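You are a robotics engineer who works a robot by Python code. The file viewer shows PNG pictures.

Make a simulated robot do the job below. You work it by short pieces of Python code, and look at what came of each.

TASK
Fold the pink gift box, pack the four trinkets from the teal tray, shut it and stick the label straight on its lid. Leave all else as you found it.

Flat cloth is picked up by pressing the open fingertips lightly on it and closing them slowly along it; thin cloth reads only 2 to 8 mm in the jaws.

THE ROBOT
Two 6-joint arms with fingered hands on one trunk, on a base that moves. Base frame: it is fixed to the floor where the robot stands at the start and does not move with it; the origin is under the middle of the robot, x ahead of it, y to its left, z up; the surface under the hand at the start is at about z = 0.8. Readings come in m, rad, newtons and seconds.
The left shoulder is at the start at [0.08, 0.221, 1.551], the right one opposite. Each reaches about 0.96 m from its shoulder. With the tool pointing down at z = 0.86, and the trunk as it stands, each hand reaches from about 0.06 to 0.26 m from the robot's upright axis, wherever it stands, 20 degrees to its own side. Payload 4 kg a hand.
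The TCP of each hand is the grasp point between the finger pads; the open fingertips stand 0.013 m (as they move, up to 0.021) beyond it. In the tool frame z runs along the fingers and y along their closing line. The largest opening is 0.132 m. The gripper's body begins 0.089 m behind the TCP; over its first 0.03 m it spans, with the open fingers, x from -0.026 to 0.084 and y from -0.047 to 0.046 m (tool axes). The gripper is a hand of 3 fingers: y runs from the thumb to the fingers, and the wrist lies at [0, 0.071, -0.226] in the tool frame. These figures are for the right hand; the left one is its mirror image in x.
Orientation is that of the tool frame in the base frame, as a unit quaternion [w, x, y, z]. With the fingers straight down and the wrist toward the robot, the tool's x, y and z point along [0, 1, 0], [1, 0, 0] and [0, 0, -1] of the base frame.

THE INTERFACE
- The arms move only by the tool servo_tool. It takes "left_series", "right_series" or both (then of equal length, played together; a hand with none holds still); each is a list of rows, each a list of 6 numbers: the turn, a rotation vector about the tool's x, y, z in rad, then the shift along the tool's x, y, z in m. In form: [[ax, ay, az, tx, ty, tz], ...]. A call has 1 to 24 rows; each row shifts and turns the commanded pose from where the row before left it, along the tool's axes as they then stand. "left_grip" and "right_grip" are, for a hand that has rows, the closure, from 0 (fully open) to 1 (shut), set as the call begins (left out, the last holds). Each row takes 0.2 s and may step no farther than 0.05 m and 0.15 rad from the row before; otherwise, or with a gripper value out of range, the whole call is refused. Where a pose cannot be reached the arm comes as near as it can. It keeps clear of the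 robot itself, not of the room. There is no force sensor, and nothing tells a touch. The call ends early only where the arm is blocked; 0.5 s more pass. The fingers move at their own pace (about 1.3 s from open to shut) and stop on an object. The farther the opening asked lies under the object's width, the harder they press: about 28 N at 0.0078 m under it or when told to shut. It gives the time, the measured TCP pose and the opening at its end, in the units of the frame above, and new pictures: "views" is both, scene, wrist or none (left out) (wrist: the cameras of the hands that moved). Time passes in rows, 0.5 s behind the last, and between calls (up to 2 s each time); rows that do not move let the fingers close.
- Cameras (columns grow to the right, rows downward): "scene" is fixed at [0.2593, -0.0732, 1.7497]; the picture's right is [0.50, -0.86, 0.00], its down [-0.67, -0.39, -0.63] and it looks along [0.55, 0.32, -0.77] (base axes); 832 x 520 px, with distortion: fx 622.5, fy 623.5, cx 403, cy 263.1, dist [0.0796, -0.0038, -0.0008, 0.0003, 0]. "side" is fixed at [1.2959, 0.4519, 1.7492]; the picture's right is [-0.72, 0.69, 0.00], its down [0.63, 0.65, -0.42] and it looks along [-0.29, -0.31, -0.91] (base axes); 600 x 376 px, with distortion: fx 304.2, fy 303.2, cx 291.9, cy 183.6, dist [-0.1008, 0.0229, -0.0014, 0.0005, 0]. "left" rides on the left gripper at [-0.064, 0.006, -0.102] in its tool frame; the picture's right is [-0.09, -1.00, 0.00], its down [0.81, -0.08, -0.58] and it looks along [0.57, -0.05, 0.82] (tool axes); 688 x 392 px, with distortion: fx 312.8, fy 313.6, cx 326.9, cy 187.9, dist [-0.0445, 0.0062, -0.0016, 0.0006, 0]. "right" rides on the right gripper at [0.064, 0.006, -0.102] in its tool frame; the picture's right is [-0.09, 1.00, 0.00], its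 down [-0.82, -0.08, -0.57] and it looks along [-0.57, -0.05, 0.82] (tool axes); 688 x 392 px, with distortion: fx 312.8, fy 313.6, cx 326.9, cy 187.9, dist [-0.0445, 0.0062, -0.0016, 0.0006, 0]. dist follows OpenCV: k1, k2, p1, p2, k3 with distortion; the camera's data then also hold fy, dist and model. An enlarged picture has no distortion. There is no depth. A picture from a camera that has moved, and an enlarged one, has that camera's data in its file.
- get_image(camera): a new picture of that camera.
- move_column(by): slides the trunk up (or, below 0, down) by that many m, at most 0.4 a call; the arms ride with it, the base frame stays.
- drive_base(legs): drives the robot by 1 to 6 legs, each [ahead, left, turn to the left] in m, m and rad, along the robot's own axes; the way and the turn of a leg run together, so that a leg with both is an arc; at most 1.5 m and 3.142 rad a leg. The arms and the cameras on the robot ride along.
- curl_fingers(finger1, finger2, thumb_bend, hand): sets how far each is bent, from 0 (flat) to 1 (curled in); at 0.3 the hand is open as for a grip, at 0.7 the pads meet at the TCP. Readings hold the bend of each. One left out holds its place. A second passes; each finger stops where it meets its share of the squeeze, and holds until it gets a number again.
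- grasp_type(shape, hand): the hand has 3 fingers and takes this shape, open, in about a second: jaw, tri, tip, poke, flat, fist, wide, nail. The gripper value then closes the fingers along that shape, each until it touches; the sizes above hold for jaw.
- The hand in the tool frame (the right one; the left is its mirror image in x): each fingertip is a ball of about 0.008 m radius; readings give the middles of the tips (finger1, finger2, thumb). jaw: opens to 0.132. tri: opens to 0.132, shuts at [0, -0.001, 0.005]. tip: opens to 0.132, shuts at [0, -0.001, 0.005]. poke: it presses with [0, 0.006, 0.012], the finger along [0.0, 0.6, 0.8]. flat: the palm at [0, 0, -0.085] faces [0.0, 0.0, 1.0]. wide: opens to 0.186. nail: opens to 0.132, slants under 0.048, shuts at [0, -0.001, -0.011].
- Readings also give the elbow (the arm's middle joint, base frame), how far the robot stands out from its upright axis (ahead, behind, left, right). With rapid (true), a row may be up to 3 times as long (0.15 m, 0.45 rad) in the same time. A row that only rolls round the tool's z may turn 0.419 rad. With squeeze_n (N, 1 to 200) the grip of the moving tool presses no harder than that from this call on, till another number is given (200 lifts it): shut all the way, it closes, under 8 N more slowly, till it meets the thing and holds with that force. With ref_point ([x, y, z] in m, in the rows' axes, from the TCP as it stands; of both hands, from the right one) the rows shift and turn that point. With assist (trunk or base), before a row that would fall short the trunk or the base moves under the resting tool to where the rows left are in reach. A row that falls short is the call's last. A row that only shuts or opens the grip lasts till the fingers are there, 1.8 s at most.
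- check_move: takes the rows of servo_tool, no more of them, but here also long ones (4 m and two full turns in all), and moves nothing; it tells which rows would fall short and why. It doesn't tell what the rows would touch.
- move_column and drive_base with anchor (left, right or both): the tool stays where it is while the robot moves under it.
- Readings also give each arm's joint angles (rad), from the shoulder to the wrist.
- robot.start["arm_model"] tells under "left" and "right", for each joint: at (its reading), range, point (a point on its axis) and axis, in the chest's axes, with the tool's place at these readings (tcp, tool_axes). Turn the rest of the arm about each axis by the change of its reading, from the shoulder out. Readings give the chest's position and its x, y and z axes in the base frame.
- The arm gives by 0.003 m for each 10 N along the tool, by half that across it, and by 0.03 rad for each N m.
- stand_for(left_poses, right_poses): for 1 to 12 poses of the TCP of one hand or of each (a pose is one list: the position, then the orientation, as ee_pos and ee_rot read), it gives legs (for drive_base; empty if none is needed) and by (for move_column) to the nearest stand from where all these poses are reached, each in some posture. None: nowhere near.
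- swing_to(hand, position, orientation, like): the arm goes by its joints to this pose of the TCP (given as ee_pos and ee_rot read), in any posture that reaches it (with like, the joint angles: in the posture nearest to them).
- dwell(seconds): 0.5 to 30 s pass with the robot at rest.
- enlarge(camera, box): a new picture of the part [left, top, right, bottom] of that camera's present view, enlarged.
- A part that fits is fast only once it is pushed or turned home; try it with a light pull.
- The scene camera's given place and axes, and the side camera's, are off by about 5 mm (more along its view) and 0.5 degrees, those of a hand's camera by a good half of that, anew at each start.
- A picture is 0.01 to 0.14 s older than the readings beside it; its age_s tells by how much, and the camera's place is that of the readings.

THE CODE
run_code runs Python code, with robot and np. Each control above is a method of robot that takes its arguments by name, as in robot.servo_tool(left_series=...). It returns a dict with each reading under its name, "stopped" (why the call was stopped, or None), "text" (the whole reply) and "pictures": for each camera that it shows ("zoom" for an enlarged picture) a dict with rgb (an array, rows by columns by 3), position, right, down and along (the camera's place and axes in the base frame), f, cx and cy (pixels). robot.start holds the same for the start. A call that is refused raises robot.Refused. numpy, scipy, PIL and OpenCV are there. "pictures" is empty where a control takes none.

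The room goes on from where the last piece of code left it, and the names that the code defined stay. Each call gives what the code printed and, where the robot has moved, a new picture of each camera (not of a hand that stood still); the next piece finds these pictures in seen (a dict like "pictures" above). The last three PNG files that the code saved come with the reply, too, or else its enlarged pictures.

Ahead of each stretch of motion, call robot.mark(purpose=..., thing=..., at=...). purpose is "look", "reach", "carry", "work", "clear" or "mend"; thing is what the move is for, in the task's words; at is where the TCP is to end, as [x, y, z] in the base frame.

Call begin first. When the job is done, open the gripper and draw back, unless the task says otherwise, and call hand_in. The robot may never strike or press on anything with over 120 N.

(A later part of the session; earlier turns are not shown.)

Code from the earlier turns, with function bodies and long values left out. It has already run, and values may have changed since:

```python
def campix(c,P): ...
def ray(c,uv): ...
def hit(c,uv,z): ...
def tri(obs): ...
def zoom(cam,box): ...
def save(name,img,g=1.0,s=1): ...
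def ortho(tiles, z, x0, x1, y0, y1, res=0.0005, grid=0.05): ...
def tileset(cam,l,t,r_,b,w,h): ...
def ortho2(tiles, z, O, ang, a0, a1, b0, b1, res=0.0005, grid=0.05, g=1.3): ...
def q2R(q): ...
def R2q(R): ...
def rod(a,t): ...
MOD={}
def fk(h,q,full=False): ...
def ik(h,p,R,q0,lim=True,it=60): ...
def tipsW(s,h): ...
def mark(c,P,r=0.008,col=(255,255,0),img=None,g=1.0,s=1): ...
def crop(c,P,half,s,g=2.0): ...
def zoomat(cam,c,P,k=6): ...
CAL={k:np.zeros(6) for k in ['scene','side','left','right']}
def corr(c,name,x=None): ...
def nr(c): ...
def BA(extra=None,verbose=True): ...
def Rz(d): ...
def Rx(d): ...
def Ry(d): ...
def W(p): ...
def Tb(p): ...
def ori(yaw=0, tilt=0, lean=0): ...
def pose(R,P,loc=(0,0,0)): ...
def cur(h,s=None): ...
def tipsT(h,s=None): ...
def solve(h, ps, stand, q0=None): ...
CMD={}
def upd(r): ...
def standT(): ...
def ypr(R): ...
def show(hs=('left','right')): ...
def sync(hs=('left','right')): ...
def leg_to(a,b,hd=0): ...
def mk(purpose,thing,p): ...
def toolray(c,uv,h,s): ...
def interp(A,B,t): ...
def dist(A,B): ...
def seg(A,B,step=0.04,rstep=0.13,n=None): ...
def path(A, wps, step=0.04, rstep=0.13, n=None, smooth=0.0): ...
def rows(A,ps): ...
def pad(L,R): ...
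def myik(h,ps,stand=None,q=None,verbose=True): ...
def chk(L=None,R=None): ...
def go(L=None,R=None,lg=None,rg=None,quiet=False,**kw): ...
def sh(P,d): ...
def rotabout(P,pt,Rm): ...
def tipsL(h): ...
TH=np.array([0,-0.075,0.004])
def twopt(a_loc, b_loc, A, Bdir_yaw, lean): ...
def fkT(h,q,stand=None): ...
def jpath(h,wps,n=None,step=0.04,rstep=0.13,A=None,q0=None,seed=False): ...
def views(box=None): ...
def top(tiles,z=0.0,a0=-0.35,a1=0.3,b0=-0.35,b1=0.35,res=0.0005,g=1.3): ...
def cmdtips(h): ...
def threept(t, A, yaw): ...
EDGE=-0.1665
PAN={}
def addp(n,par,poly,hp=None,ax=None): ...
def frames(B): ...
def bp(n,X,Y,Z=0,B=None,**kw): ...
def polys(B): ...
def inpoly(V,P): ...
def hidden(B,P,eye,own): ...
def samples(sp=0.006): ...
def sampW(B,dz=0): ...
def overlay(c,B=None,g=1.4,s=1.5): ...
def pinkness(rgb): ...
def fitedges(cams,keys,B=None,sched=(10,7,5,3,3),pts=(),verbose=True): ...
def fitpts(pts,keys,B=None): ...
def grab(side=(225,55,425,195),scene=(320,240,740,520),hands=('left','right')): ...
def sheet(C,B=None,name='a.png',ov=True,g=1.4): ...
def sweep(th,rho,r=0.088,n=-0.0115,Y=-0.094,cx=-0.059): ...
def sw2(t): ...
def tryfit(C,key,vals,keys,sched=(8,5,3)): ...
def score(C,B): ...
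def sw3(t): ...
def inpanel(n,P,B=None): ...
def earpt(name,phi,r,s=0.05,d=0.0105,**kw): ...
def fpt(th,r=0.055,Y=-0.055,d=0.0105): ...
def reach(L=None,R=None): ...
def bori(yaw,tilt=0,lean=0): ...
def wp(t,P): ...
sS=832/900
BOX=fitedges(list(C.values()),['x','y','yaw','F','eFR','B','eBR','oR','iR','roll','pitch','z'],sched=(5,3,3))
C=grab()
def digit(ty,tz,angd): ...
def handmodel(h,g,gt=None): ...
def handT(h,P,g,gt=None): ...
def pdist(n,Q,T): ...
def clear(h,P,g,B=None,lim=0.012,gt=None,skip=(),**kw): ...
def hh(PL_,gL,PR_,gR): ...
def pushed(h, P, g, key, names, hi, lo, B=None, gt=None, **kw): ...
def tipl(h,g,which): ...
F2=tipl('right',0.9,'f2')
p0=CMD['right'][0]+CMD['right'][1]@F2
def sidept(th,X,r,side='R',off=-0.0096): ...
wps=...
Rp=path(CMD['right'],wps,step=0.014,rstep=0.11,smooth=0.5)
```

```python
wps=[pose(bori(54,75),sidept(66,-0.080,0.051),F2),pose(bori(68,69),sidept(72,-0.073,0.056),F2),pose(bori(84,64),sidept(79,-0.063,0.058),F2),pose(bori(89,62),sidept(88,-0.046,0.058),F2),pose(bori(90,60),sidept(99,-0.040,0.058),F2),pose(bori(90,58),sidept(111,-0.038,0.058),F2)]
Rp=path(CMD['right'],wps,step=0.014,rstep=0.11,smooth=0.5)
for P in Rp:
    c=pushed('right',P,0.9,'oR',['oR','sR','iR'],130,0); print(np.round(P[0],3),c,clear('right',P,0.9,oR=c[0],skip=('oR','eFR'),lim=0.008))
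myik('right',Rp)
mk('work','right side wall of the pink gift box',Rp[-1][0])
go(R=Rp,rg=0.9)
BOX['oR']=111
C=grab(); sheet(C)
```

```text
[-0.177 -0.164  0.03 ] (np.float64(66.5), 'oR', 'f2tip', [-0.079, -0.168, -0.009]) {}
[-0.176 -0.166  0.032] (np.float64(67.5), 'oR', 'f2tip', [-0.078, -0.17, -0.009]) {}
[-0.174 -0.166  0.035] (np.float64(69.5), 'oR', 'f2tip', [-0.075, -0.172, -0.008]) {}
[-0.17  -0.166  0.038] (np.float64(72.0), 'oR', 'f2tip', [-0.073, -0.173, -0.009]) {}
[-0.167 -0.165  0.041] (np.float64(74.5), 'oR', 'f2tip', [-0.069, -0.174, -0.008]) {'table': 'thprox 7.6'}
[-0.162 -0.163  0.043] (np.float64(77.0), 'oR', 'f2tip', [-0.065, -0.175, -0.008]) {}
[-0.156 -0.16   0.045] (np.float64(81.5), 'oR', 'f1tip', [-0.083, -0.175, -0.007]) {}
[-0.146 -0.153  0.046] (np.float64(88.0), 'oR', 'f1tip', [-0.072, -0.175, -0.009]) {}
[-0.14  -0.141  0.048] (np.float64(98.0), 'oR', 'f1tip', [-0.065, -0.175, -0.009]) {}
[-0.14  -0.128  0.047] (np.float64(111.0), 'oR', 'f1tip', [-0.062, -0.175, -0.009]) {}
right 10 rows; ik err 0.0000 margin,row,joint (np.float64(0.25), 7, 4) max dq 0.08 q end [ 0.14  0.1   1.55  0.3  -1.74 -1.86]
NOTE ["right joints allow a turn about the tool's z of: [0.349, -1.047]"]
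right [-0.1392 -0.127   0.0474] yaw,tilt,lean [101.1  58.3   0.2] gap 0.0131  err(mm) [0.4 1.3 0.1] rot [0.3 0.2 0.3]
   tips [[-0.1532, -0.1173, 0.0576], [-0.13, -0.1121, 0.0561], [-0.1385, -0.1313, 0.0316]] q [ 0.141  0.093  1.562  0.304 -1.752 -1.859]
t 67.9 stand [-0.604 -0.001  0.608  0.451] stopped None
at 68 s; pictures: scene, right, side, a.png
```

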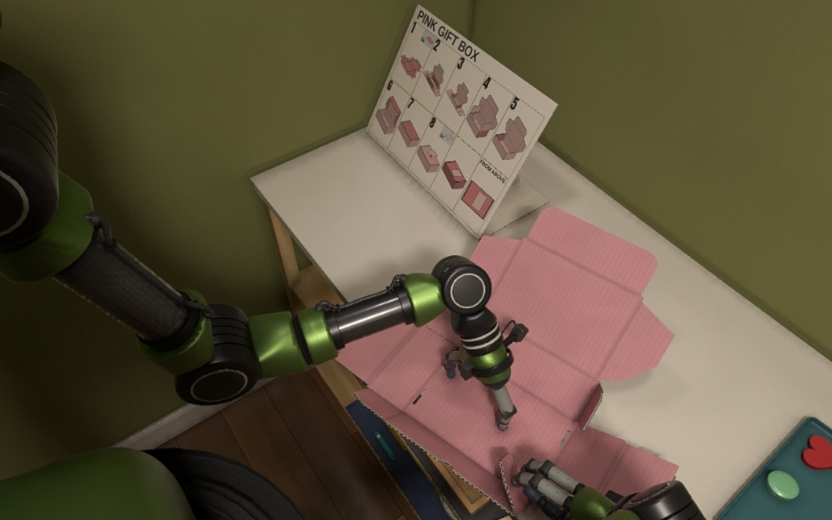

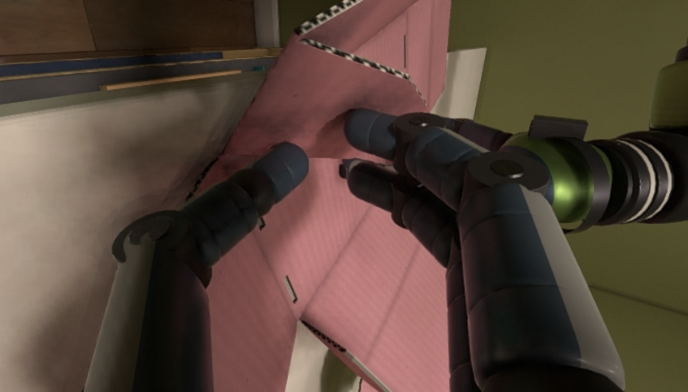

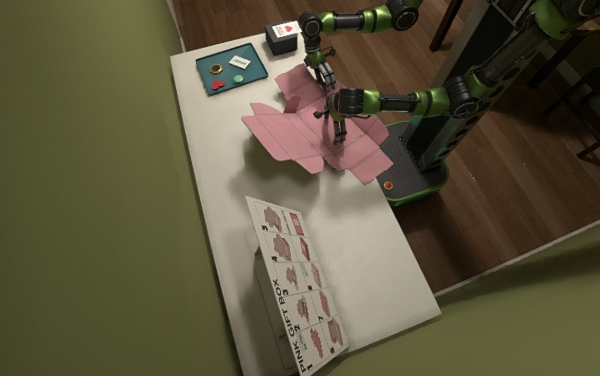

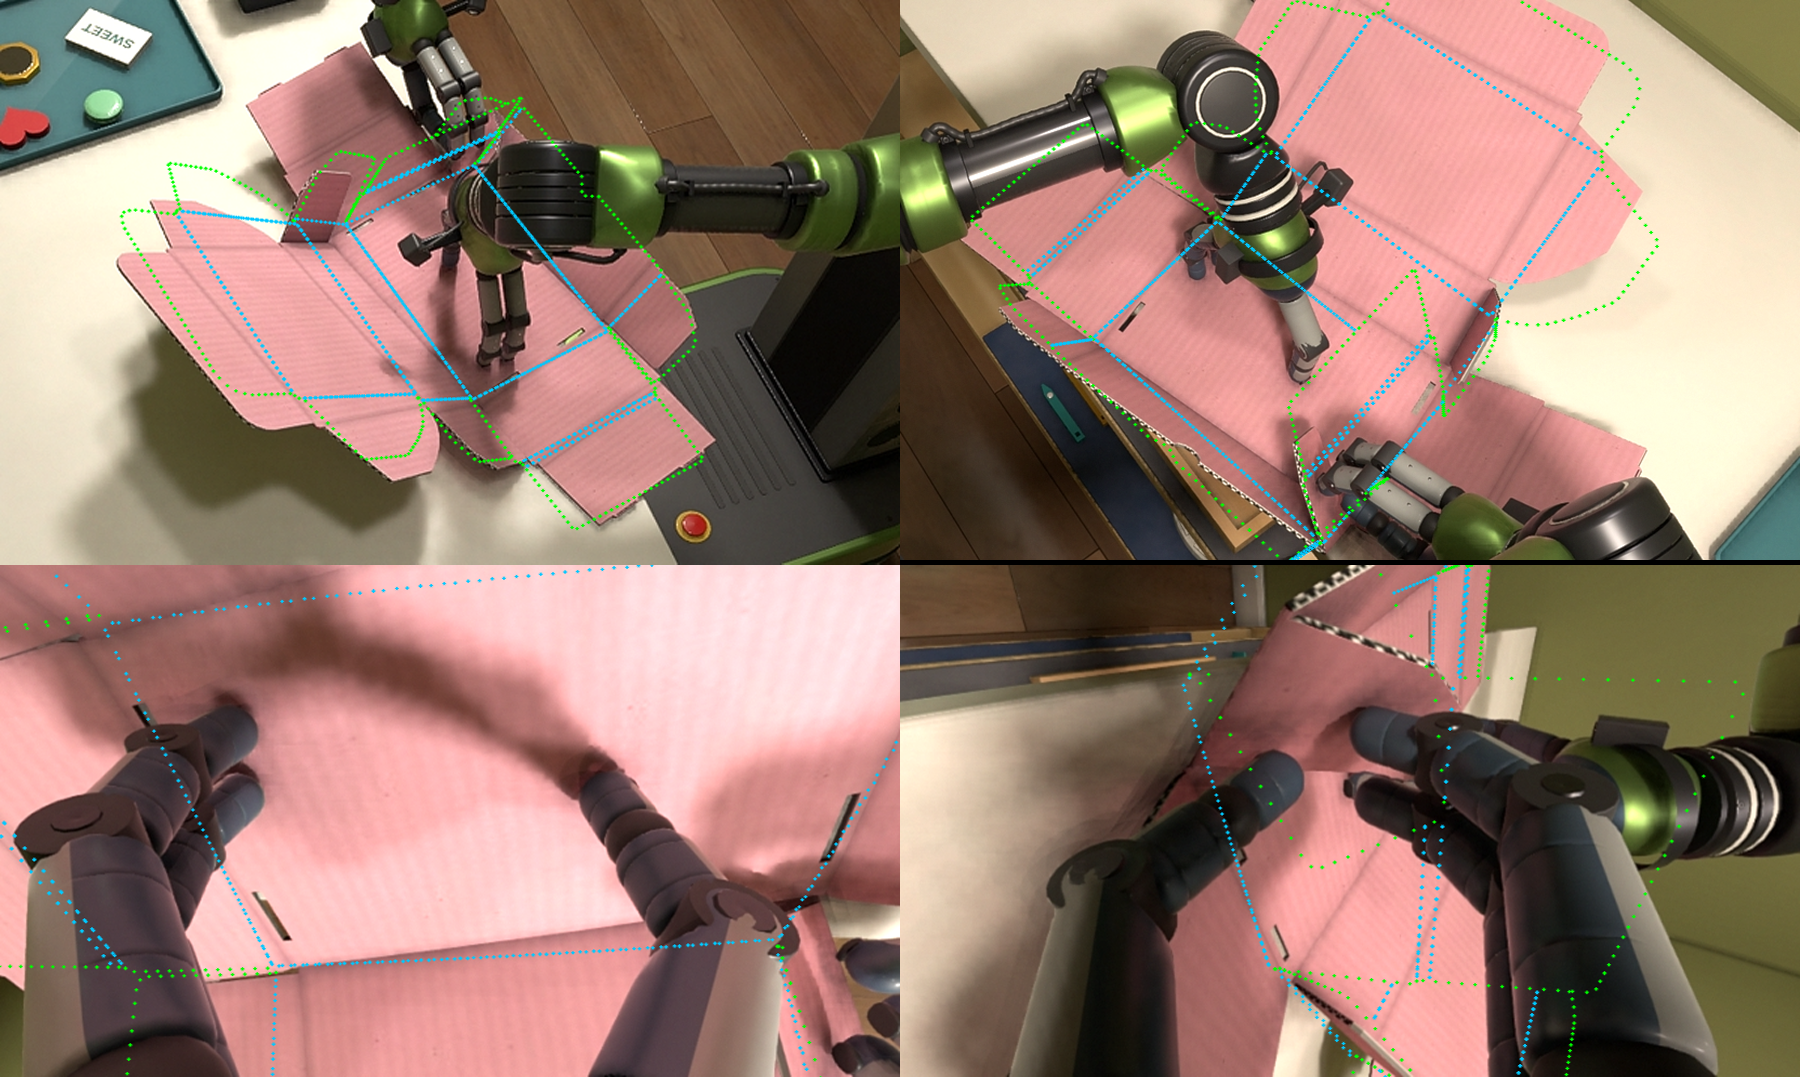

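```python
B=dict(BOX); B.update(yaw=16.5,oR=24,eFR=115,x=-0.110)
B=fitedges(list(C.values()),['x','y','yaw','F','B','oR','eFR','eBR'],B,sched=(14,10,7,5,3,3))
sheet(C,B)
```

```text
{'x': -0.0998, 'y': -0.0006, 'yaw': 18.0, 'F': 48.0, 'B': 37.1, 'oR': 24.0, 'eFR': 123.5, 'eBR': 77.2} n [728, 535, 226, 414] med 0.7
at 68 s; pictures: a.png
```

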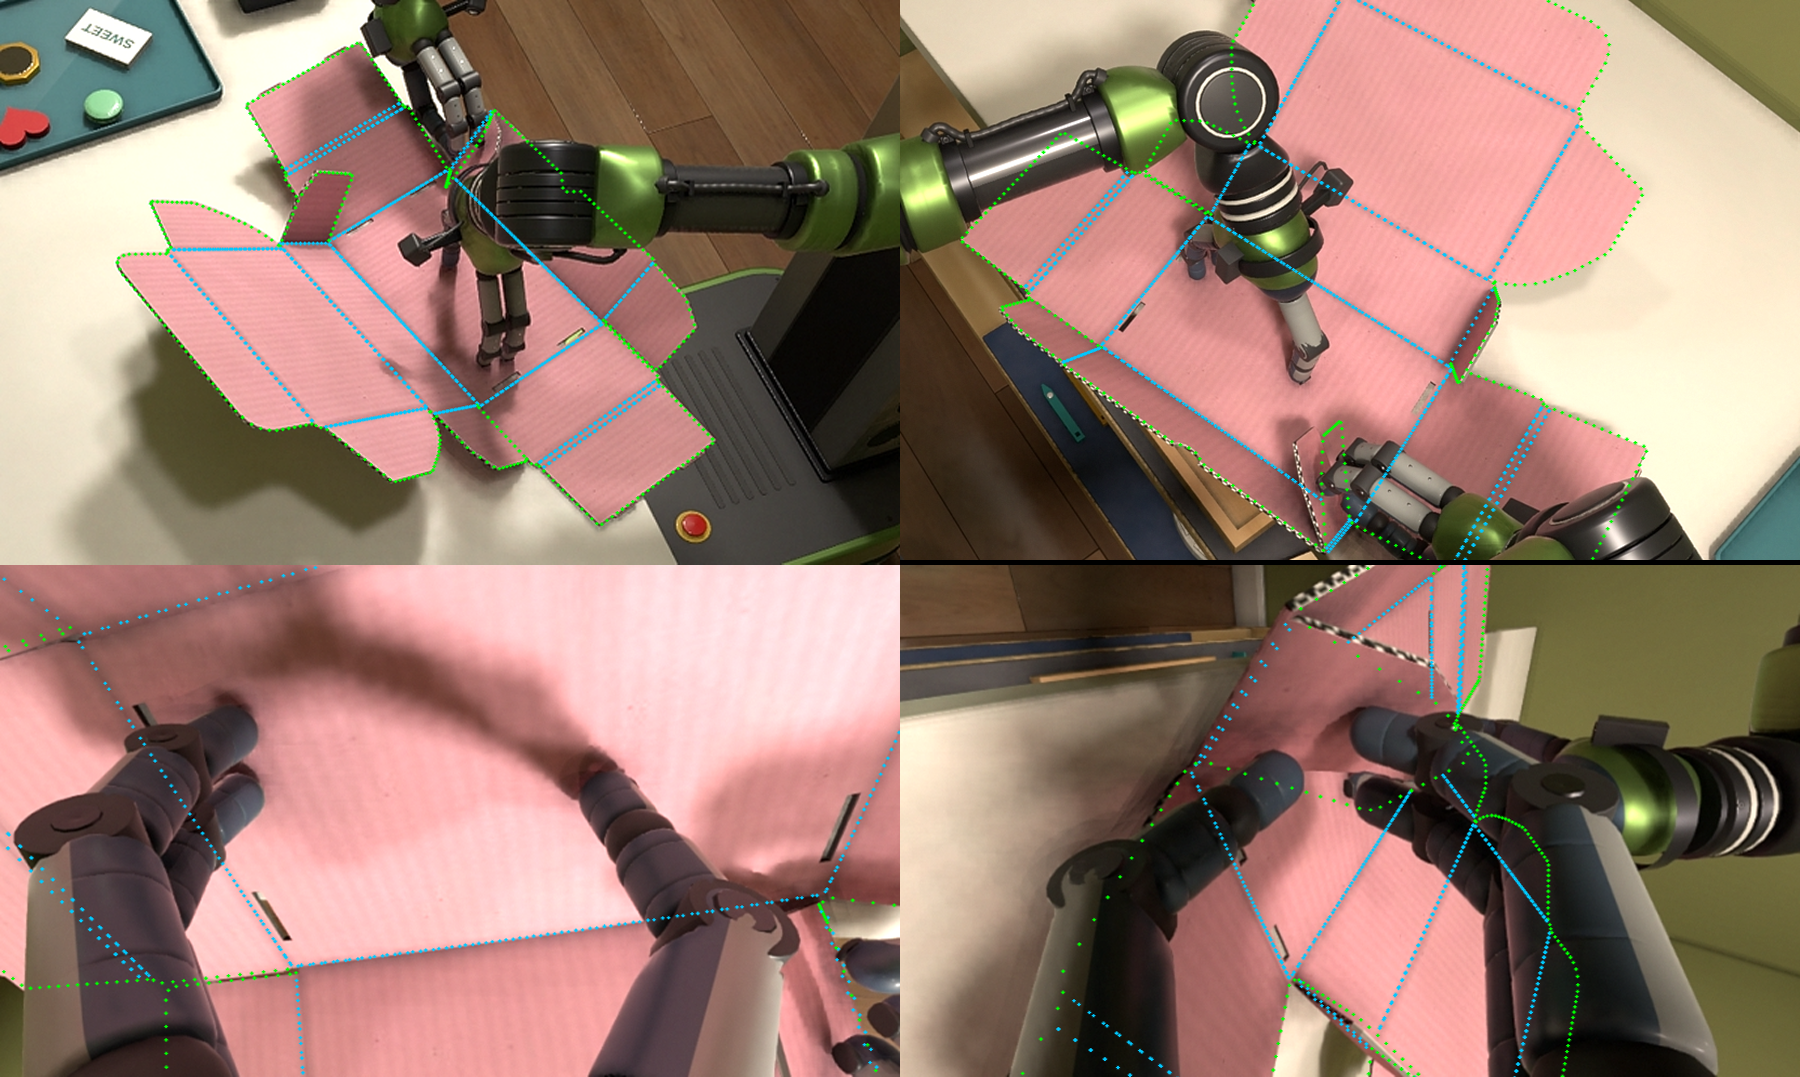

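```python
BOX.update(B); BOX['eFR']=79
def bpt(X,Y,Z): return bp('base',X,Y,Z)
def gsim(g0,g1,i,lead=0.2): 
    t=(i+1)*0.2+lead; return g0+np.sign(g1-g0)*min(abs(g1-g0),t/1.3)
print(inpanel('base',CMD['right'][0]))
w=[pose(bori(76,64),bpt(-0.082,-0.155,0.085)),pose(bori(52,75),bpt(-0.115,-0.19,0.108)),pose(bori(33,80),bpt(-0.112,-0.203,0.016),TH),pose(bori(30,80),bpt(-0.092,-0.200,0.0095),TH),pose(bori(30,80),bpt(-0.050,-0.186,0.0095),TH)]
Rp=path(CMD['right'],w,step=0.028,rstep=0.13,smooth=0.5)
for i,P in enumerate(Rp): print(i,np.round(inpanel('base',P[0]+P[1]@TH),3),clear('right',P,gsim(0.9,0,i),lim=0.015))
print(reach(R=Rp)); myik('right',Rp)
arcw=[pose(bori(30,80),sidept(th,-0.050,r),TH) for th,r in((35,0.067),(50,0.063),(70,0.06),(90,0.06),(111,0.06))]
Rq=path(Rp[-1],arcw,step=0.016,smooth=0.3)
for P in Rq:
    c=pushed('right',P,0,'oR',['oR','sR','iR'],125,0); print(np.round(P[0],3),c,clear('right',P,0,oR=c[0],skip=('oR',),lim=0.015),hh(CMD['left'],0.25,P,0))
print(reach(R=Rp+Rq)); myik('right',Rp+Rq)
```

```text
[-0.0772 -0.1092  0.0468]
0 [-0.085 -0.163 -0.003] {'eFR': 'f2dist 3.7', 'oR': 'thmid 4.1', 'sR': 'thmid 7.0', 'iR': 'thprox 6.8'}
1 [-0.089 -0.179  0.012] {'oR': 'thtip 8.4', 'sR': 'thdist 12.5', 'iR': 'thmid 12.9'}
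2 [-0.097 -0.188  0.02 ] {'oR': 'thtip 10.4', 'sR': 'thtip 14.4'}
3 [-0.107 -0.193  0.025] {}
4 [-0.117 -0.198  0.03 ] {}
5 [-0.123 -0.202  0.032] {}
6 [-0.12  -0.202  0.027] {}
7 [-0.115 -0.203  0.02 ] {'table': 'thtip 14.4'}
8 [-0.101 -0.201  0.013] {'table': 'thtip 7.3'}
9 [-0.076 -0.195  0.009] {'oR': 'thdist 12.4', 'sR': 'thdist 13.0', 'iR': 'thdist 13.8', 'table': 'thtip 4.0'}
10 [-0.05  -0.186  0.009] {'oR': 'thmid 5.1', 'sR': 'thmid 3.1', 'iR': 'thmid 2.5', 'table': 'thtip 4.0'}
every row is in reach
right 11 rows; ik err 0.0000 margin,row,joint (np.float64(0.18), 2, 4) max dq 0.11 q end [ 0.39 -0.15  1.72  0.66 -1.34 -1.29]
[-0.086 -0.181  0.098] (np.float64(31.5), 'sR', 'thmid', [-0.074, -0.201, -0.01]) {'sR': 'thmid -0.2', 'iR': 'thmid -0.6'} palm/f1tip 141
[-0.088 -0.173  0.11 ] (np.float64(41.5), 'sR', 'thmid', [-0.074, -0.2, -0.01]) {'sR': 'thmid -0.3', 'iR': 'thmid -0.3'} thprox/thtip 135
[-0.092 -0.162  0.119] (np.float64(54.5), 'oR', 'thtip', [-0.05, -0.179, -0.009]) {'sR': 'thmid 3.2', 'iR': 'thmid 3.9'} thprox/thtip 122
[-0.096 -0.15   0.127] (np.float64(68.5), 'oR', 'thtip', [-0.05, -0.177, -0.009]) {'eFR': 'thtip 13.1', 'sR': 'thmid 6.9', 'iR': 'thmid 8.8'} thprox/thtip 110
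[-0.1   -0.136  0.132] (np.float64(82.5), 'oR', 'thtip', [-0.05, -0.177, -0.008]) {'eFR': 'thtip -1.2', 'sR': 'thdist 9.5', 'iR': 'thmid 13.1'} thprox/thtip 96
[-0.105 -0.123  0.134] (np.float64(96.5), 'oR', 'thtip', [-0.05, -0.177, -0.008]) {'eFR': 'thdist -8.9', 'sR': 'thdist 10.7'} thprox/thtip 83
[-0.109 -0.108  0.133] (np.float64(111.0), 'oR', 'thtip', [-0.05, -0.178, -0.009]) {'eFR': 'thmid -10.3', 'sR': 'thtip 10.3'} thprox/thtip 70
every row is in reach
right 18 rows; ik err 0.0000 margin,row,joint (np.float64(0.18), 2, 4) max dq 0.11 q end [ 0.16 -0.27  1.97  0.59 -1.31 -1.03]
at 68 s; pictures: scene, side
```

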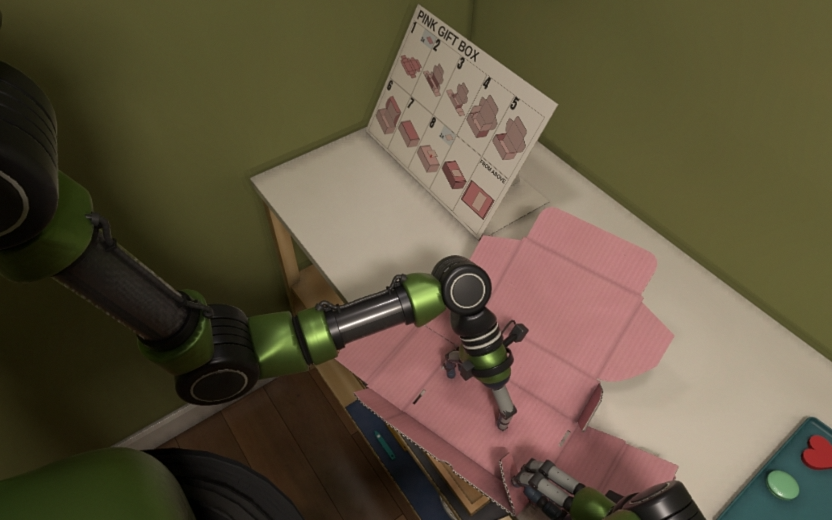

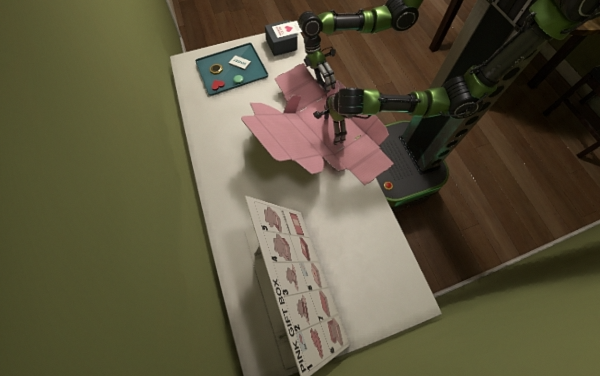

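```python
w=[pose(bori(76,64),bpt(-0.088,-0.155,0.088)),pose(bori(54,75),bpt(-0.115,-0.19,0.104)),pose(bori(36,81),bpt(-0.112,-0.207,0.015),TH),pose(bori(35,82),bpt(-0.092,-0.202,0.0095),TH),pose(bori(35,82),bpt(-0.050,-0.186,0.0095),TH)]
Rp=path(CMD['right'],w,step=0.028,rstep=0.13,smooth=0.5)
for i,P in enumerate(Rp): print(i,clear('right',P,gsim(0.9,0,i),lim=0.008))
print(reach(R=Rp))
mk('mend','right side wall of the pink gift box',Rp[-1][0])
go(R=Rp,rg=0)
C=grab(); B=fitedges(list(C.values()),['x','y','yaw','F','B','oR','eFR','eBR'],BOX); sheet(C,B)
print(inpanel('oR',tipsT('right'),B))
```

```text
0 {'eFR': 'f2dist 4.9', 'oR': 'thmid 6.1'}
1 {}
2 {}
3 {}
4 {}
5 {}
6 {}
7 {}
8 {'table': 'thtip 6.6'}
9 {'table': 'thtip 4.0'}
10 {'oR': 'thmid 7.5', 'sR': 'thmid 5.5', 'iR': 'thmid 4.2', 'table': 'thtip 4.0'}
every row is in reach
NOTE ["right joints allow a turn about the tool's z of: [1.222, -1.222]"]
right [-0.0872 -0.187   0.0861] yaw,tilt,lean [53.2 81.8 -0.1] gap 0.1313  err(mm) [-1.1  0.8  1.3] rot [-0.2  0.1  0.2]
   tips [[-0.0879, -0.1672, 0.1595], [-0.0687, -0.1818, 0.1589], [-0.0907, -0.193, 0.0122]] q [ 0.419 -0.112  1.672  0.719 -1.408 -1.41 ]
t 71.7 stand [-0.604 -0.002  0.608  0.451] stopped None
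{'x': -0.1001, 'y': -0.0003, 'yaw': 17.8, 'F': 47.3, 'B': 36.9, 'oR': 25.2, 'eFR': 77.8, 'eBR': 76.9} n [742, 625, 230, 291] med 0.72
[[-0.0393 -0.2264  0.1245]
 [-0.0255 -0.244   0.1155]
 [-0.05   -0.1851 -0.0188]]
at 72 s; pictures: scene, right, side, a.png
```

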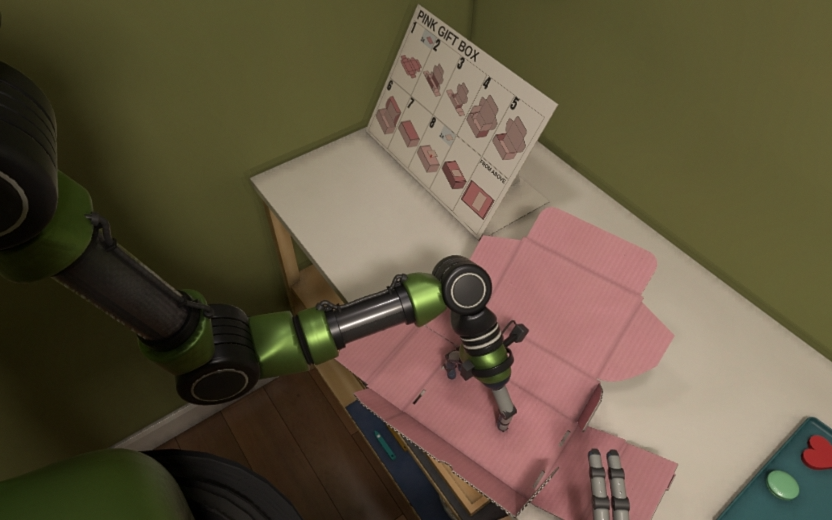

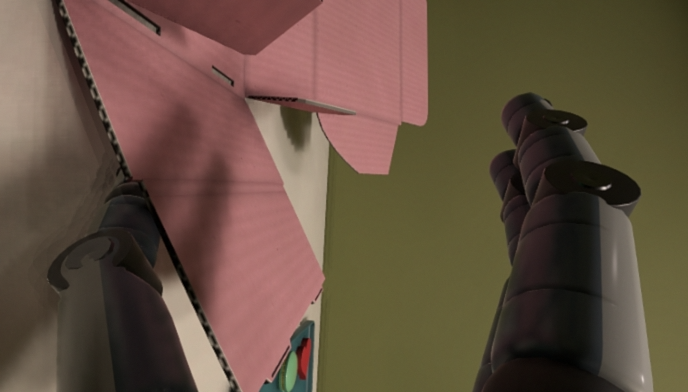

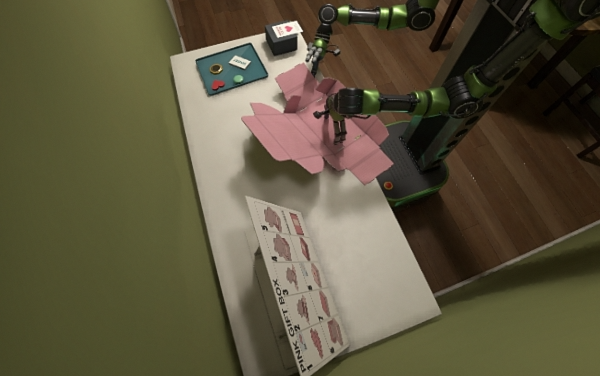

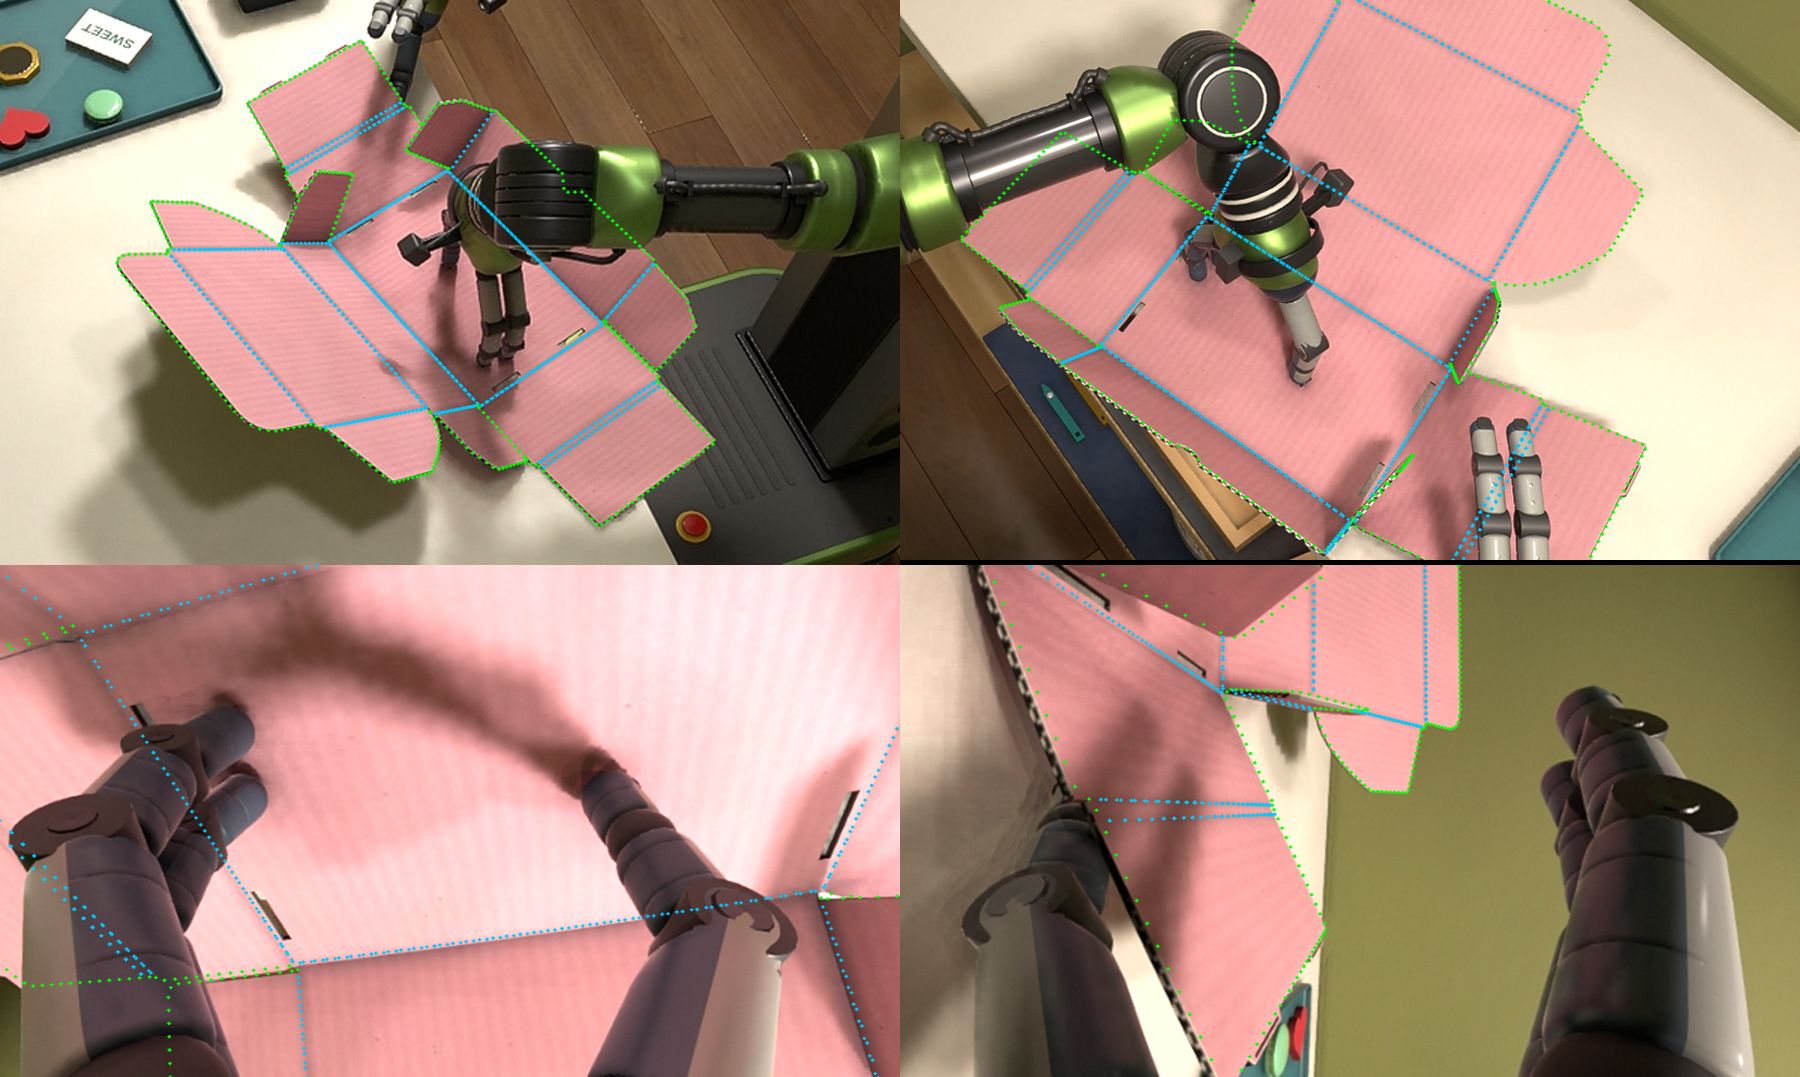

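```python
BOX.update(B)
def com(B=None,**kw):
    B=dict(B or BOX); B.update(kw); T=frames(B); m=0; c=np.zeros(3)
    for n,p in PAN.items():
        q=p['poly'][:,:2]; q2=np.roll(q,-1,0); cr=q[:,0]*q2[:,1]-q2[:,0]*q[:,1]; A_=cr.sum()/2; cc=((q+q2)*cr[:,None]).sum(0)/(6*A_)
        m+=abs(A_); c+=abs(A_)*(T[n][0]+T[n][1]@np.r_[cc,0])
    return inpanel('base',c/m,B),m
print(com(oR=56))
arcw=[pose(bori(yw,tl),sidept(th,X,r),TH) for th,X,r,yw,tl in((35,-0.049,0.066,37,82),(50,-0.047,0.063,42,81),(70,-0.043,0.061,50,80),(90,-0.040,0.06,58,80),(112,-0.038,0.06,65,80))]
Rq=path(CMD['right'],arcw,step=0.018,smooth=0.3)
for P in Rq:
    c=pushed('right',P,0,'oR',['oR','sR','iR'],125,0); print(np.round(P[0],3),c,clear('right',P,0,oR=c[0],skip=('oR','eFR'),lim=0.012),hh(CMD['left'],0.25,P,0))
print(reach(R=Rq)); myik('right',Rq)
```

```text
(array([0.0674, 0.0055, 0.0478]), np.float64(0.19732433999999993))
[-0.088 -0.181  0.099] (np.float64(31.0), 'iR', 'thmid', [-0.076, -0.207, -0.01]) {'sR': 'thmid 1.0', 'iR': 'thmid -0.1'} palm/f1tip 142
[-0.09  -0.172  0.111] (np.float64(42.0), 'oR', 'thtip', [-0.048, -0.182, -0.009]) {'sR': 'thdist 2.3', 'iR': 'thmid 2.4'} thprox/thtip 133
[-0.091 -0.159  0.12 ] (np.float64(55.0), 'oR', 'thtip', [-0.046, -0.179, -0.008]) {'sR': 'thdist 5.4', 'iR': 'thmid 7.6'} thprox/thtip 120
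[-0.093 -0.146  0.128] (np.float64(68.5), 'oR', 'thtip', [-0.043, -0.178, -0.008]) {'sR': 'thdist 8.2'} thprox/thtip 107
[-0.096 -0.131  0.132] (np.float64(83.0), 'oR', 'thtip', [-0.041, -0.177, -0.009]) {'sR': 'thdist 10.6'} thprox/thtip 93
[-0.099 -0.116  0.134] (np.float64(97.5), 'oR', 'thtip', [-0.039, -0.176, -0.009]) {'sR': 'thtip 11.2'} thprox/thtip 78
[-0.104 -0.101  0.133] (np.float64(111.5), 'oR', 'thtip', [-0.038, -0.178, -0.008]) {'sR': 'thtip 10.0'} thprox/thtip 63
every row is in reach
right 7 rows; ik err 0.0000 margin,row,joint (np.float64(0.28), 6, 4) max dq 0.07 q end [ 0.22  0.06  1.63  0.7  -1.73 -1.56]
at 72 s; pictures: scene, side
```

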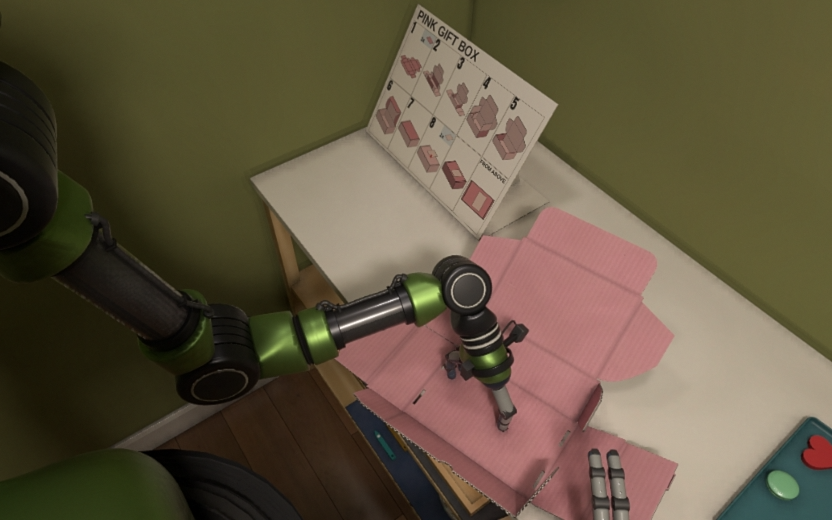

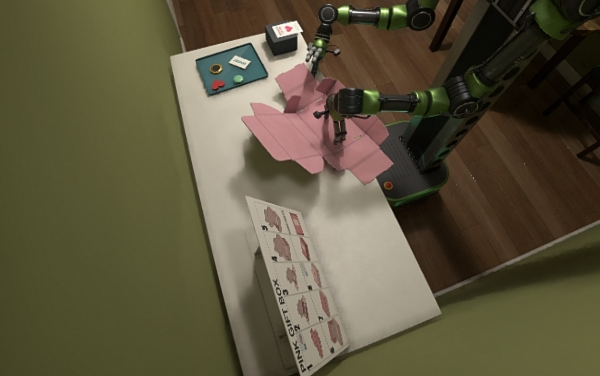

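```python
mk('work','right side wall of the pink gift box',Rq[-1][0])
go(R=Rq)
B=dict(BOX); B.update(oR=111,eFR=118,eBR=120)
C=grab(); B=fitedges(list(C.values()),['x','y','yaw','F','B','oR','eFR','eBR'],B); sheet(C,B)
print(inpanel('oR',tipsT('right'),B))
```

```text
NOTE ["right joints allow a turn about the tool's z of: [0.349, -1.396]"]
right [-0.1035 -0.1032  0.1323] yaw,tilt,lean [83.  79.5 -0.4] gap 0.1321  err(mm) [ 0.1 -1.9 -1. ] rot [-0.6 -0.3  0.2]
   tips [[-0.1139, -0.0833, 0.205], [-0.09, -0.0864, 0.2045], [-0.1035, -0.1132, 0.0588]] q [ 0.223  0.054  1.658  0.695 -1.731 -1.559]
t 73.8 stand [-0.604 -0.002  0.607  0.451] stopped None
{'x': -0.1002, 'y': -0.0005, 'yaw': 17.7, 'F': 46.0, 'B': 36.8, 'oR': 111.6, 'eFR': 126.0, 'eBR': 119.7} n [737, 580, 238, 303] med 0.76
[[-0.0383 -0.3241 -0.0363]
 [-0.0165 -0.3198 -0.0457]
 [-0.0374 -0.1765 -0.012 ]]
at 74 s; pictures: scene, right, side, a.png
```

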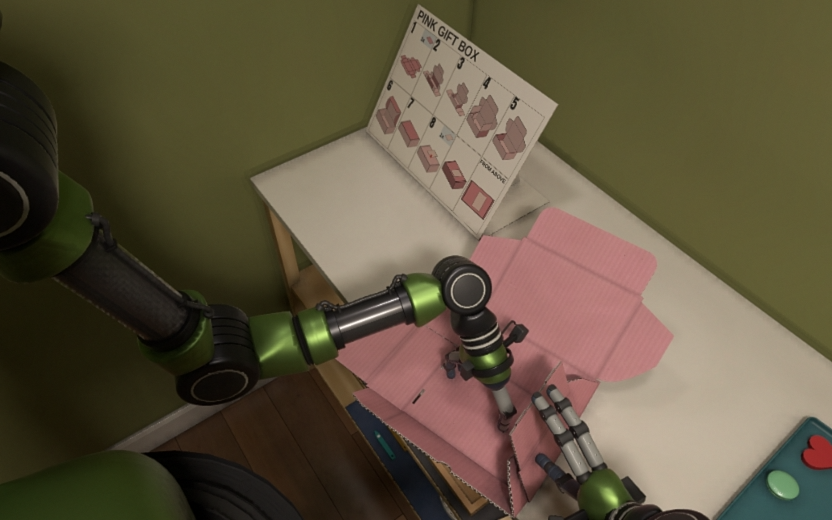

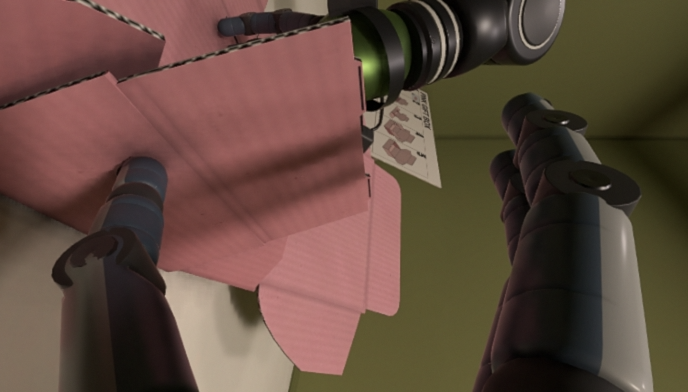

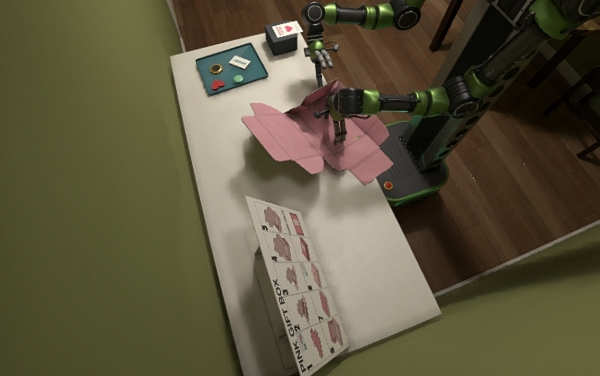

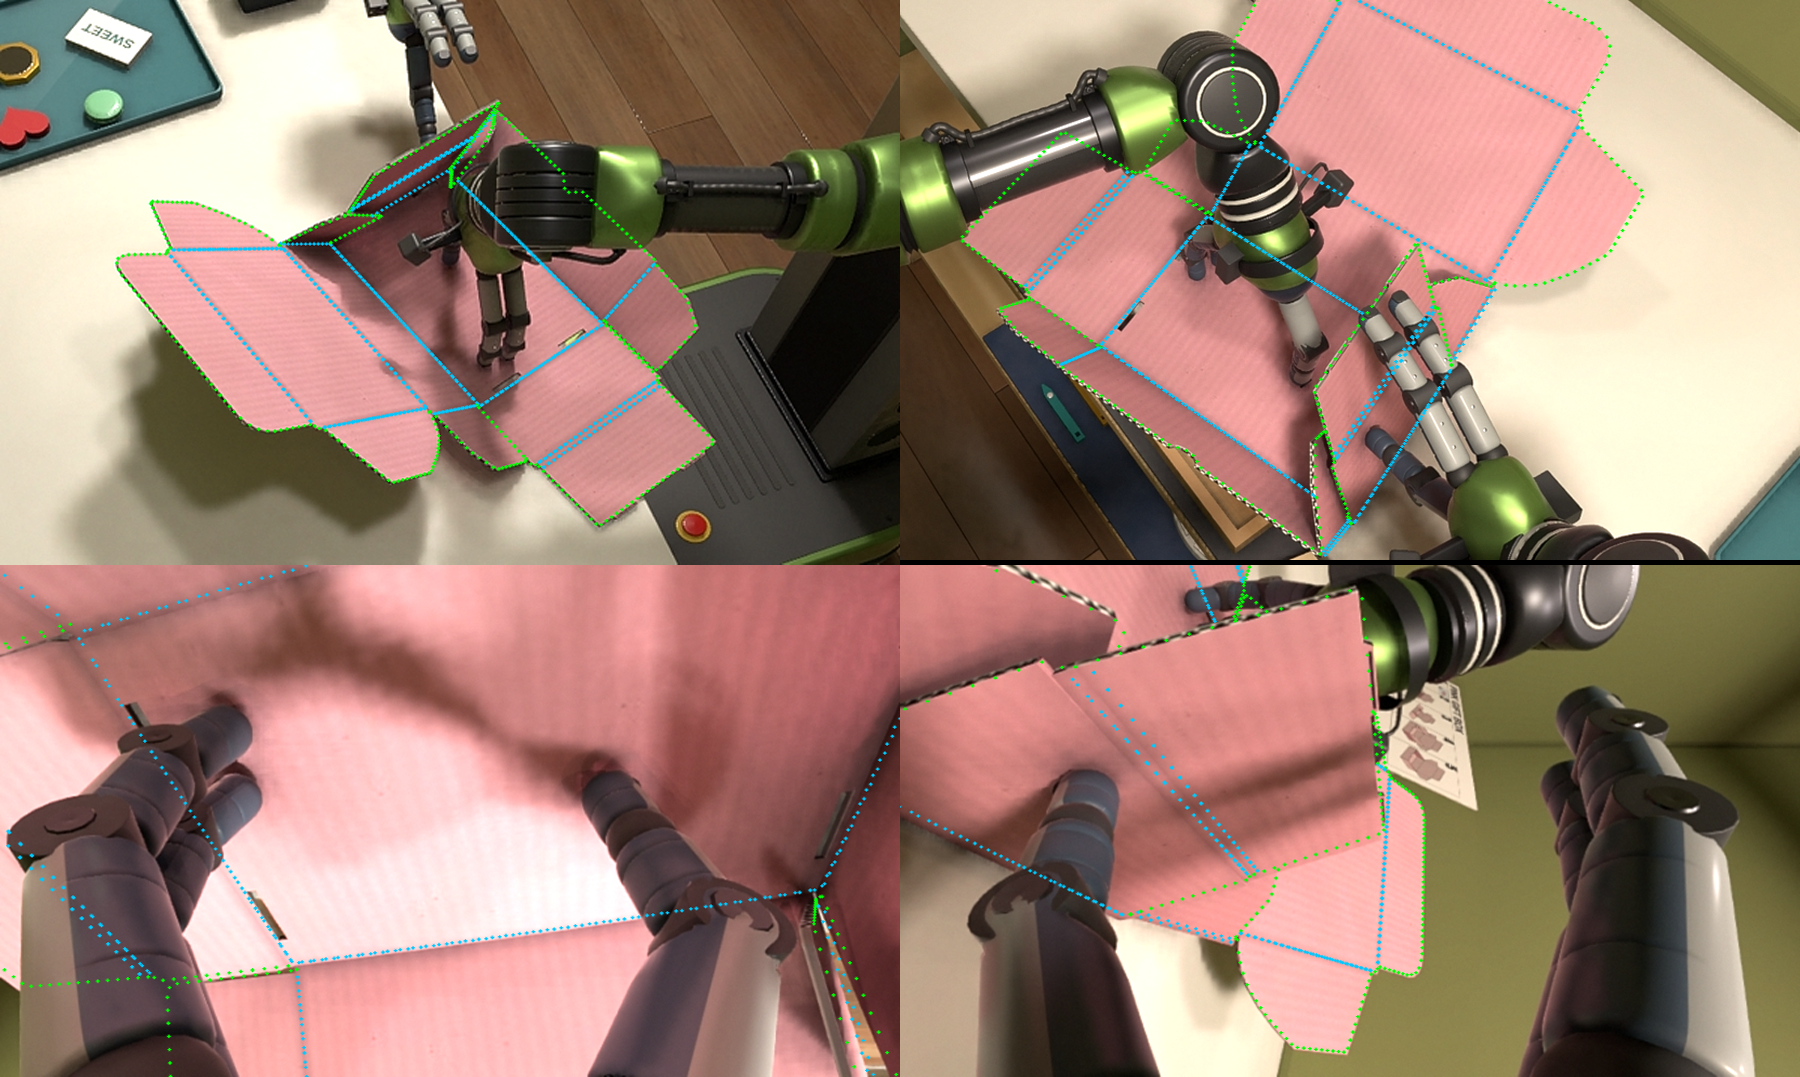

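```python
BOX.update(B); CAP=[(dict(B),C)]
BOX.update(oR=56,eFR=78,eBR=77)
st=standT()
def ikinfo(h,P,q0=None):
    q,e,m=solve(h,P,st,q0); return 'e %.3f m %.2f q %s'%(e,m,np.round(q,2))
def sideori(roll,pitch,yaw=0,h='left'):
    # tool z along -Y (left hand) ; roll 0: fingers up, +90: fingers toward the front(-X); pitch: tool z below horizontal; yaw: tool z toward +X
    s=1 if h=='left' else -1
    return Rz(BOX['yaw'])@Rz(s*yaw)@Rx(s*pitch)@Ry(-roll)@ori(-90*s,90,0)
print(np.round(sideori(0,0),2), np.round(ypr(sideori(90,12)),0), np.round(ypr(sideori(-90,12)),0))
for roll in(-135,-90,-45,0,45,90,135,180):
    for pitch,yw in((12,0),(25,0),(12,20)):
        print(roll,pitch,yw,ikinfo('left',pose(sideori(roll,pitch,yw),bpt(0,0.11,0.08))))
for yw,tl,ln in((90,0,-15),(90,15,-15),(90,25,-10),(-90,0,15),(60,15,-10),(120,10,-15)):
    print('R',yw,tl,ln,ikinfo('right',pose(bori(yw,tl,ln),bpt(-0.01,-0.04,0.012))))
```

```text
[[ 0.95  0.    0.3 ]
 [ 0.3  -0.   -0.95]
 [ 0.    1.   -0.  ]] [-162.    0.   78.] [ 18.   0. -78.]
-135 12 0 e 0.049 m 0.00 q [ 0.31  0.14  1.04  1.68 -2.01  0.48]
-135 25 0 e 0.014 m 0.00 q [ 0.29  0.07  1.29  1.57 -2.01  0.69]
-135 12 20 e 0.000 m 0.19 q [ 0.32 -0.1   1.31  1.79 -1.82  0.47]
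-90 12 0 e 0.071 m 0.00 q [ 0.29  0.14  1.2   1.2  -2.01 -0.27]
-90 25 0 e 0.071 m 0.00 q [ 0.25  0.1   1.4   1.11 -2.01 -0.05]
-90 12 20 e 0.000 m 0.11 q [ 0.31 -0.09  1.46  1.33 -1.89 -0.13]
-45 12 0 e 0.000 m 0.04 q [ 0.25  0.04  1.46  0.82 -1.97 -0.93]
-45 25 0 e 0.009 m 0.00 q [ 0.19  0.04  1.6   0.66 -2.01 -0.77]
-45 12 20 e 0.000 m 0.30 q [ 0.26 -0.16  1.67  0.91 -1.71 -0.69]
0 12 0 e 0.000 m 0.47 q [ 0.23 -0.1   1.68  0.66 -1.54 -1.51]
0 25 0 e 0.000 m 0.38 q [ 0.14 -0.09  1.8   0.43 -1.63 -1.37]
0 12 20 e 0.000 m 0.72 q [ 0.17 -0.28  1.84  0.61 -1.28 -1.19]
45 12 0 e 0.000 m 0.78 q [ 0.24 -0.22  1.73  0.83 -1.01 -2.22]
45 25 0 e 0.000 m 0.70 q [ 0.15 -0.23  1.87  0.5  -1.08 -2.03]
45 12 20 e 0.000 m 0.70 q [ 0.09 -0.39  1.86  0.53 -0.66 -1.73]
90 12 0 e 0.000 m 0.13 q [ 0.27 -0.25  1.61  1.54 -0.82  2.87]
90 25 0 e 0.033 m 0.00 q [ 0.21 -0.28  1.78  1.16 -0.76  3.  ]
90 12 20 e 0.000 m 0.74 q [ 0.08 -0.41  1.73 -1.29  0.3  -0.47]
135 12 0 e 0.000 m 0.77 q [ 0.31 -0.14  1.36  2.03 -1.24  1.88]
135 25 0 e 0.000 m 0.89 q [ 0.29 -0.2   1.57  1.77 -1.12  2.01]
135 12 20 e 0.000 m 0.49 q [ 0.17 -0.33  1.52  2.38 -0.89  1.54]
180 12 0 e 0.000 m 0.23 q [ 0.32  0.02  1.12  2.02 -1.78  1.2 ]
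180 25 0 e 0.000 m 0.36 q [ 0.32 -0.05  1.37  1.82 -1.65  1.34]
180 12 20 e 0.000 m 0.54 q [ 0.27 -0.19  1.34  2.17 -1.46  1.02]
R 90 0 -15 e 0.000 m 0.39 q [-0.57  0.1   1.55 -0.74 -1.62 -1.25]
R 90 15 -15 e 0.000 m 0.50 q [-0.43  0.06  1.63 -0.47 -1.5  -1.4 ]
R 90 25 -10 e 0.000 m 0.48 q [-0.33  0.11  1.58 -0.27 -1.53 -1.53]
R -90 0 15 e 0.000 m 0.52 q [-0.23  0.07  1.6   0.72 -1.49  1.41]
R 60 15 -10 e 0.000 m 0.18 q [-0.47  0.15  1.53 -0.46 -1.82 -0.93]
R 120 10 -15 e 0.000 m 0.75 q [-0.4   0.04  1.65 -0.39 -1.26 -1.89]
at 74 s; pictures: none, as the robot has not moved
```

```python
for h_ in MOD: MOD[h_]['rng0']=MOD[h_]['rng'].copy()
MOD['left']['rng'][5]=[-4.5,4.5]
for yw in(-20,-10,0,10):
  for pitch in(6,14,22):
    s=''
    for roll in(60,75,90,105):
        q,e,m=solve('left',pose(sideori(roll,pitch,yw),bpt(0,0.105,0.085)),st,np.array([0.27,-0.25,1.61,1.54,-0.82,2.87])); s+=' | r%d q4 %.2f q5 %.2f q6 %.2f'%(roll,q[3],q[4],q[5])
    print(yw,pitch,s)
MOD['left']['rng']=MOD['left']['rng0'].copy()
print(CAL)
```

```text
-20 6  | r60 q4 1.19 q5 -1.22 q6 3.48 | r75 q4 1.38 q5 -1.19 q6 3.16 | r90 q4 1.58 q5 -1.21 q6 2.83 | r105 q4 1.76 q5 -1.30 q6 2.52
-20 14  | r60 q4 1.03 q5 -1.21 q6 3.54 | r75 q4 1.23 q5 -1.16 q6 3.22 | r90 q4 1.43 q5 -1.18 q6 2.89 | r105 q4 1.62 q5 -1.25 q6 2.57
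-20 22  | r60 q4 0.88 q5 -1.20 q6 3.61 | r75 q4 1.07 q5 -1.14 q6 3.28 | r90 q4 1.28 q5 -1.14 q6 2.95 | r105 q4 1.47 q5 -1.21 q6 2.62
-10 6  | r60 q4 1.18 q5 -1.06 q6 3.56 | r75 q4 1.40 q5 -1.01 q6 3.20 | r90 q4 1.63 q5 -1.04 q6 2.83 | r105 q4 1.82 q5 -1.13 q6 2.49
-10 14  | r60 q4 1.00 q5 -1.05 q6 3.65 | r75 q4 1.22 q5 -0.99 q6 3.29 | r90 q4 1.45 q5 -1.00 q6 2.91 | r105 q4 1.66 q5 -1.08 q6 2.56
-10 22  | r60 q4 0.81 q5 -1.06 q6 3.74 | r75 q4 1.03 q5 -0.97 q6 3.39 | r90 q4 1.27 q5 -0.97 q6 3.01 | r105 q4 1.49 q5 -1.03 q6 2.64
0 6  | r60 q4 1.16 q5 -0.87 q6 3.64 | r75 q4 1.42 q5 -0.81 q6 3.22 | r90 q4 1.70 q5 -0.84 q6 2.79 | r105 q4 1.92 q5 -0.95 q6 2.41
0 14  | r60 q4 0.94 q5 -0.87 q6 3.78 | r75 q4 1.19 q5 -0.79 q6 3.37 | r90 q4 1.48 q5 -0.79 q6 2.93 | r105 q4 1.73 q5 -0.88 q6 2.52
0 22  | r60 q4 0.71 q5 -0.90 q6 3.92 | r75 q4 0.94 q5 -0.79 q6 3.53 | r90 q4 1.23 q5 -0.76 q6 3.08 | r105 q4 1.51 q5 -0.82 q6 2.64
10 6  | r60 q4 1.11 q5 -0.65 q6 3.76 | r75 q4 1.46 q5 -0.57 q6 3.24 | r90 q4 1.84 q5 -0.61 q6 2.70 | r105 q4 2.10 q5 -0.74 q6 2.26
10 14  | r60 q4 0.81 q5 -0.68 q6 3.98 | r75 q4 1.11 q5 -0.56 q6 3.50 | r90 q4 1.53 q5 -0.54 q6 2.92 | r105 q4 1.86 q5 -0.65 q6 2.42
10 22  | r60 q4 0.53 q5 -0.74 q6 4.18 | r75 q4 0.77 q5 -0.58 q6 3.77 | r90 q4 1.16 q5 -0.52 q6 3.20 | r105 q4 1.56 q5 -0.58 q6 2.63
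{'scene': array([-0.0032, -0.0003,  0.0029, -0.0001, -0.0096,  0.005 ]), 'side': array([-0.0001,  0.0015, -0.0025, -0.0015, -0.0025, -0.0015]), 'left': array([ 0.0008,  0.0013, -0.0022, -0.0004,  0.0004, -0.0006]), 'right': array([ 0.0001,  0.0026, -0.001 , -0.0021,  0.0009,  0.0072])}
at 74 s; pictures: none, as the robot has not moved
```

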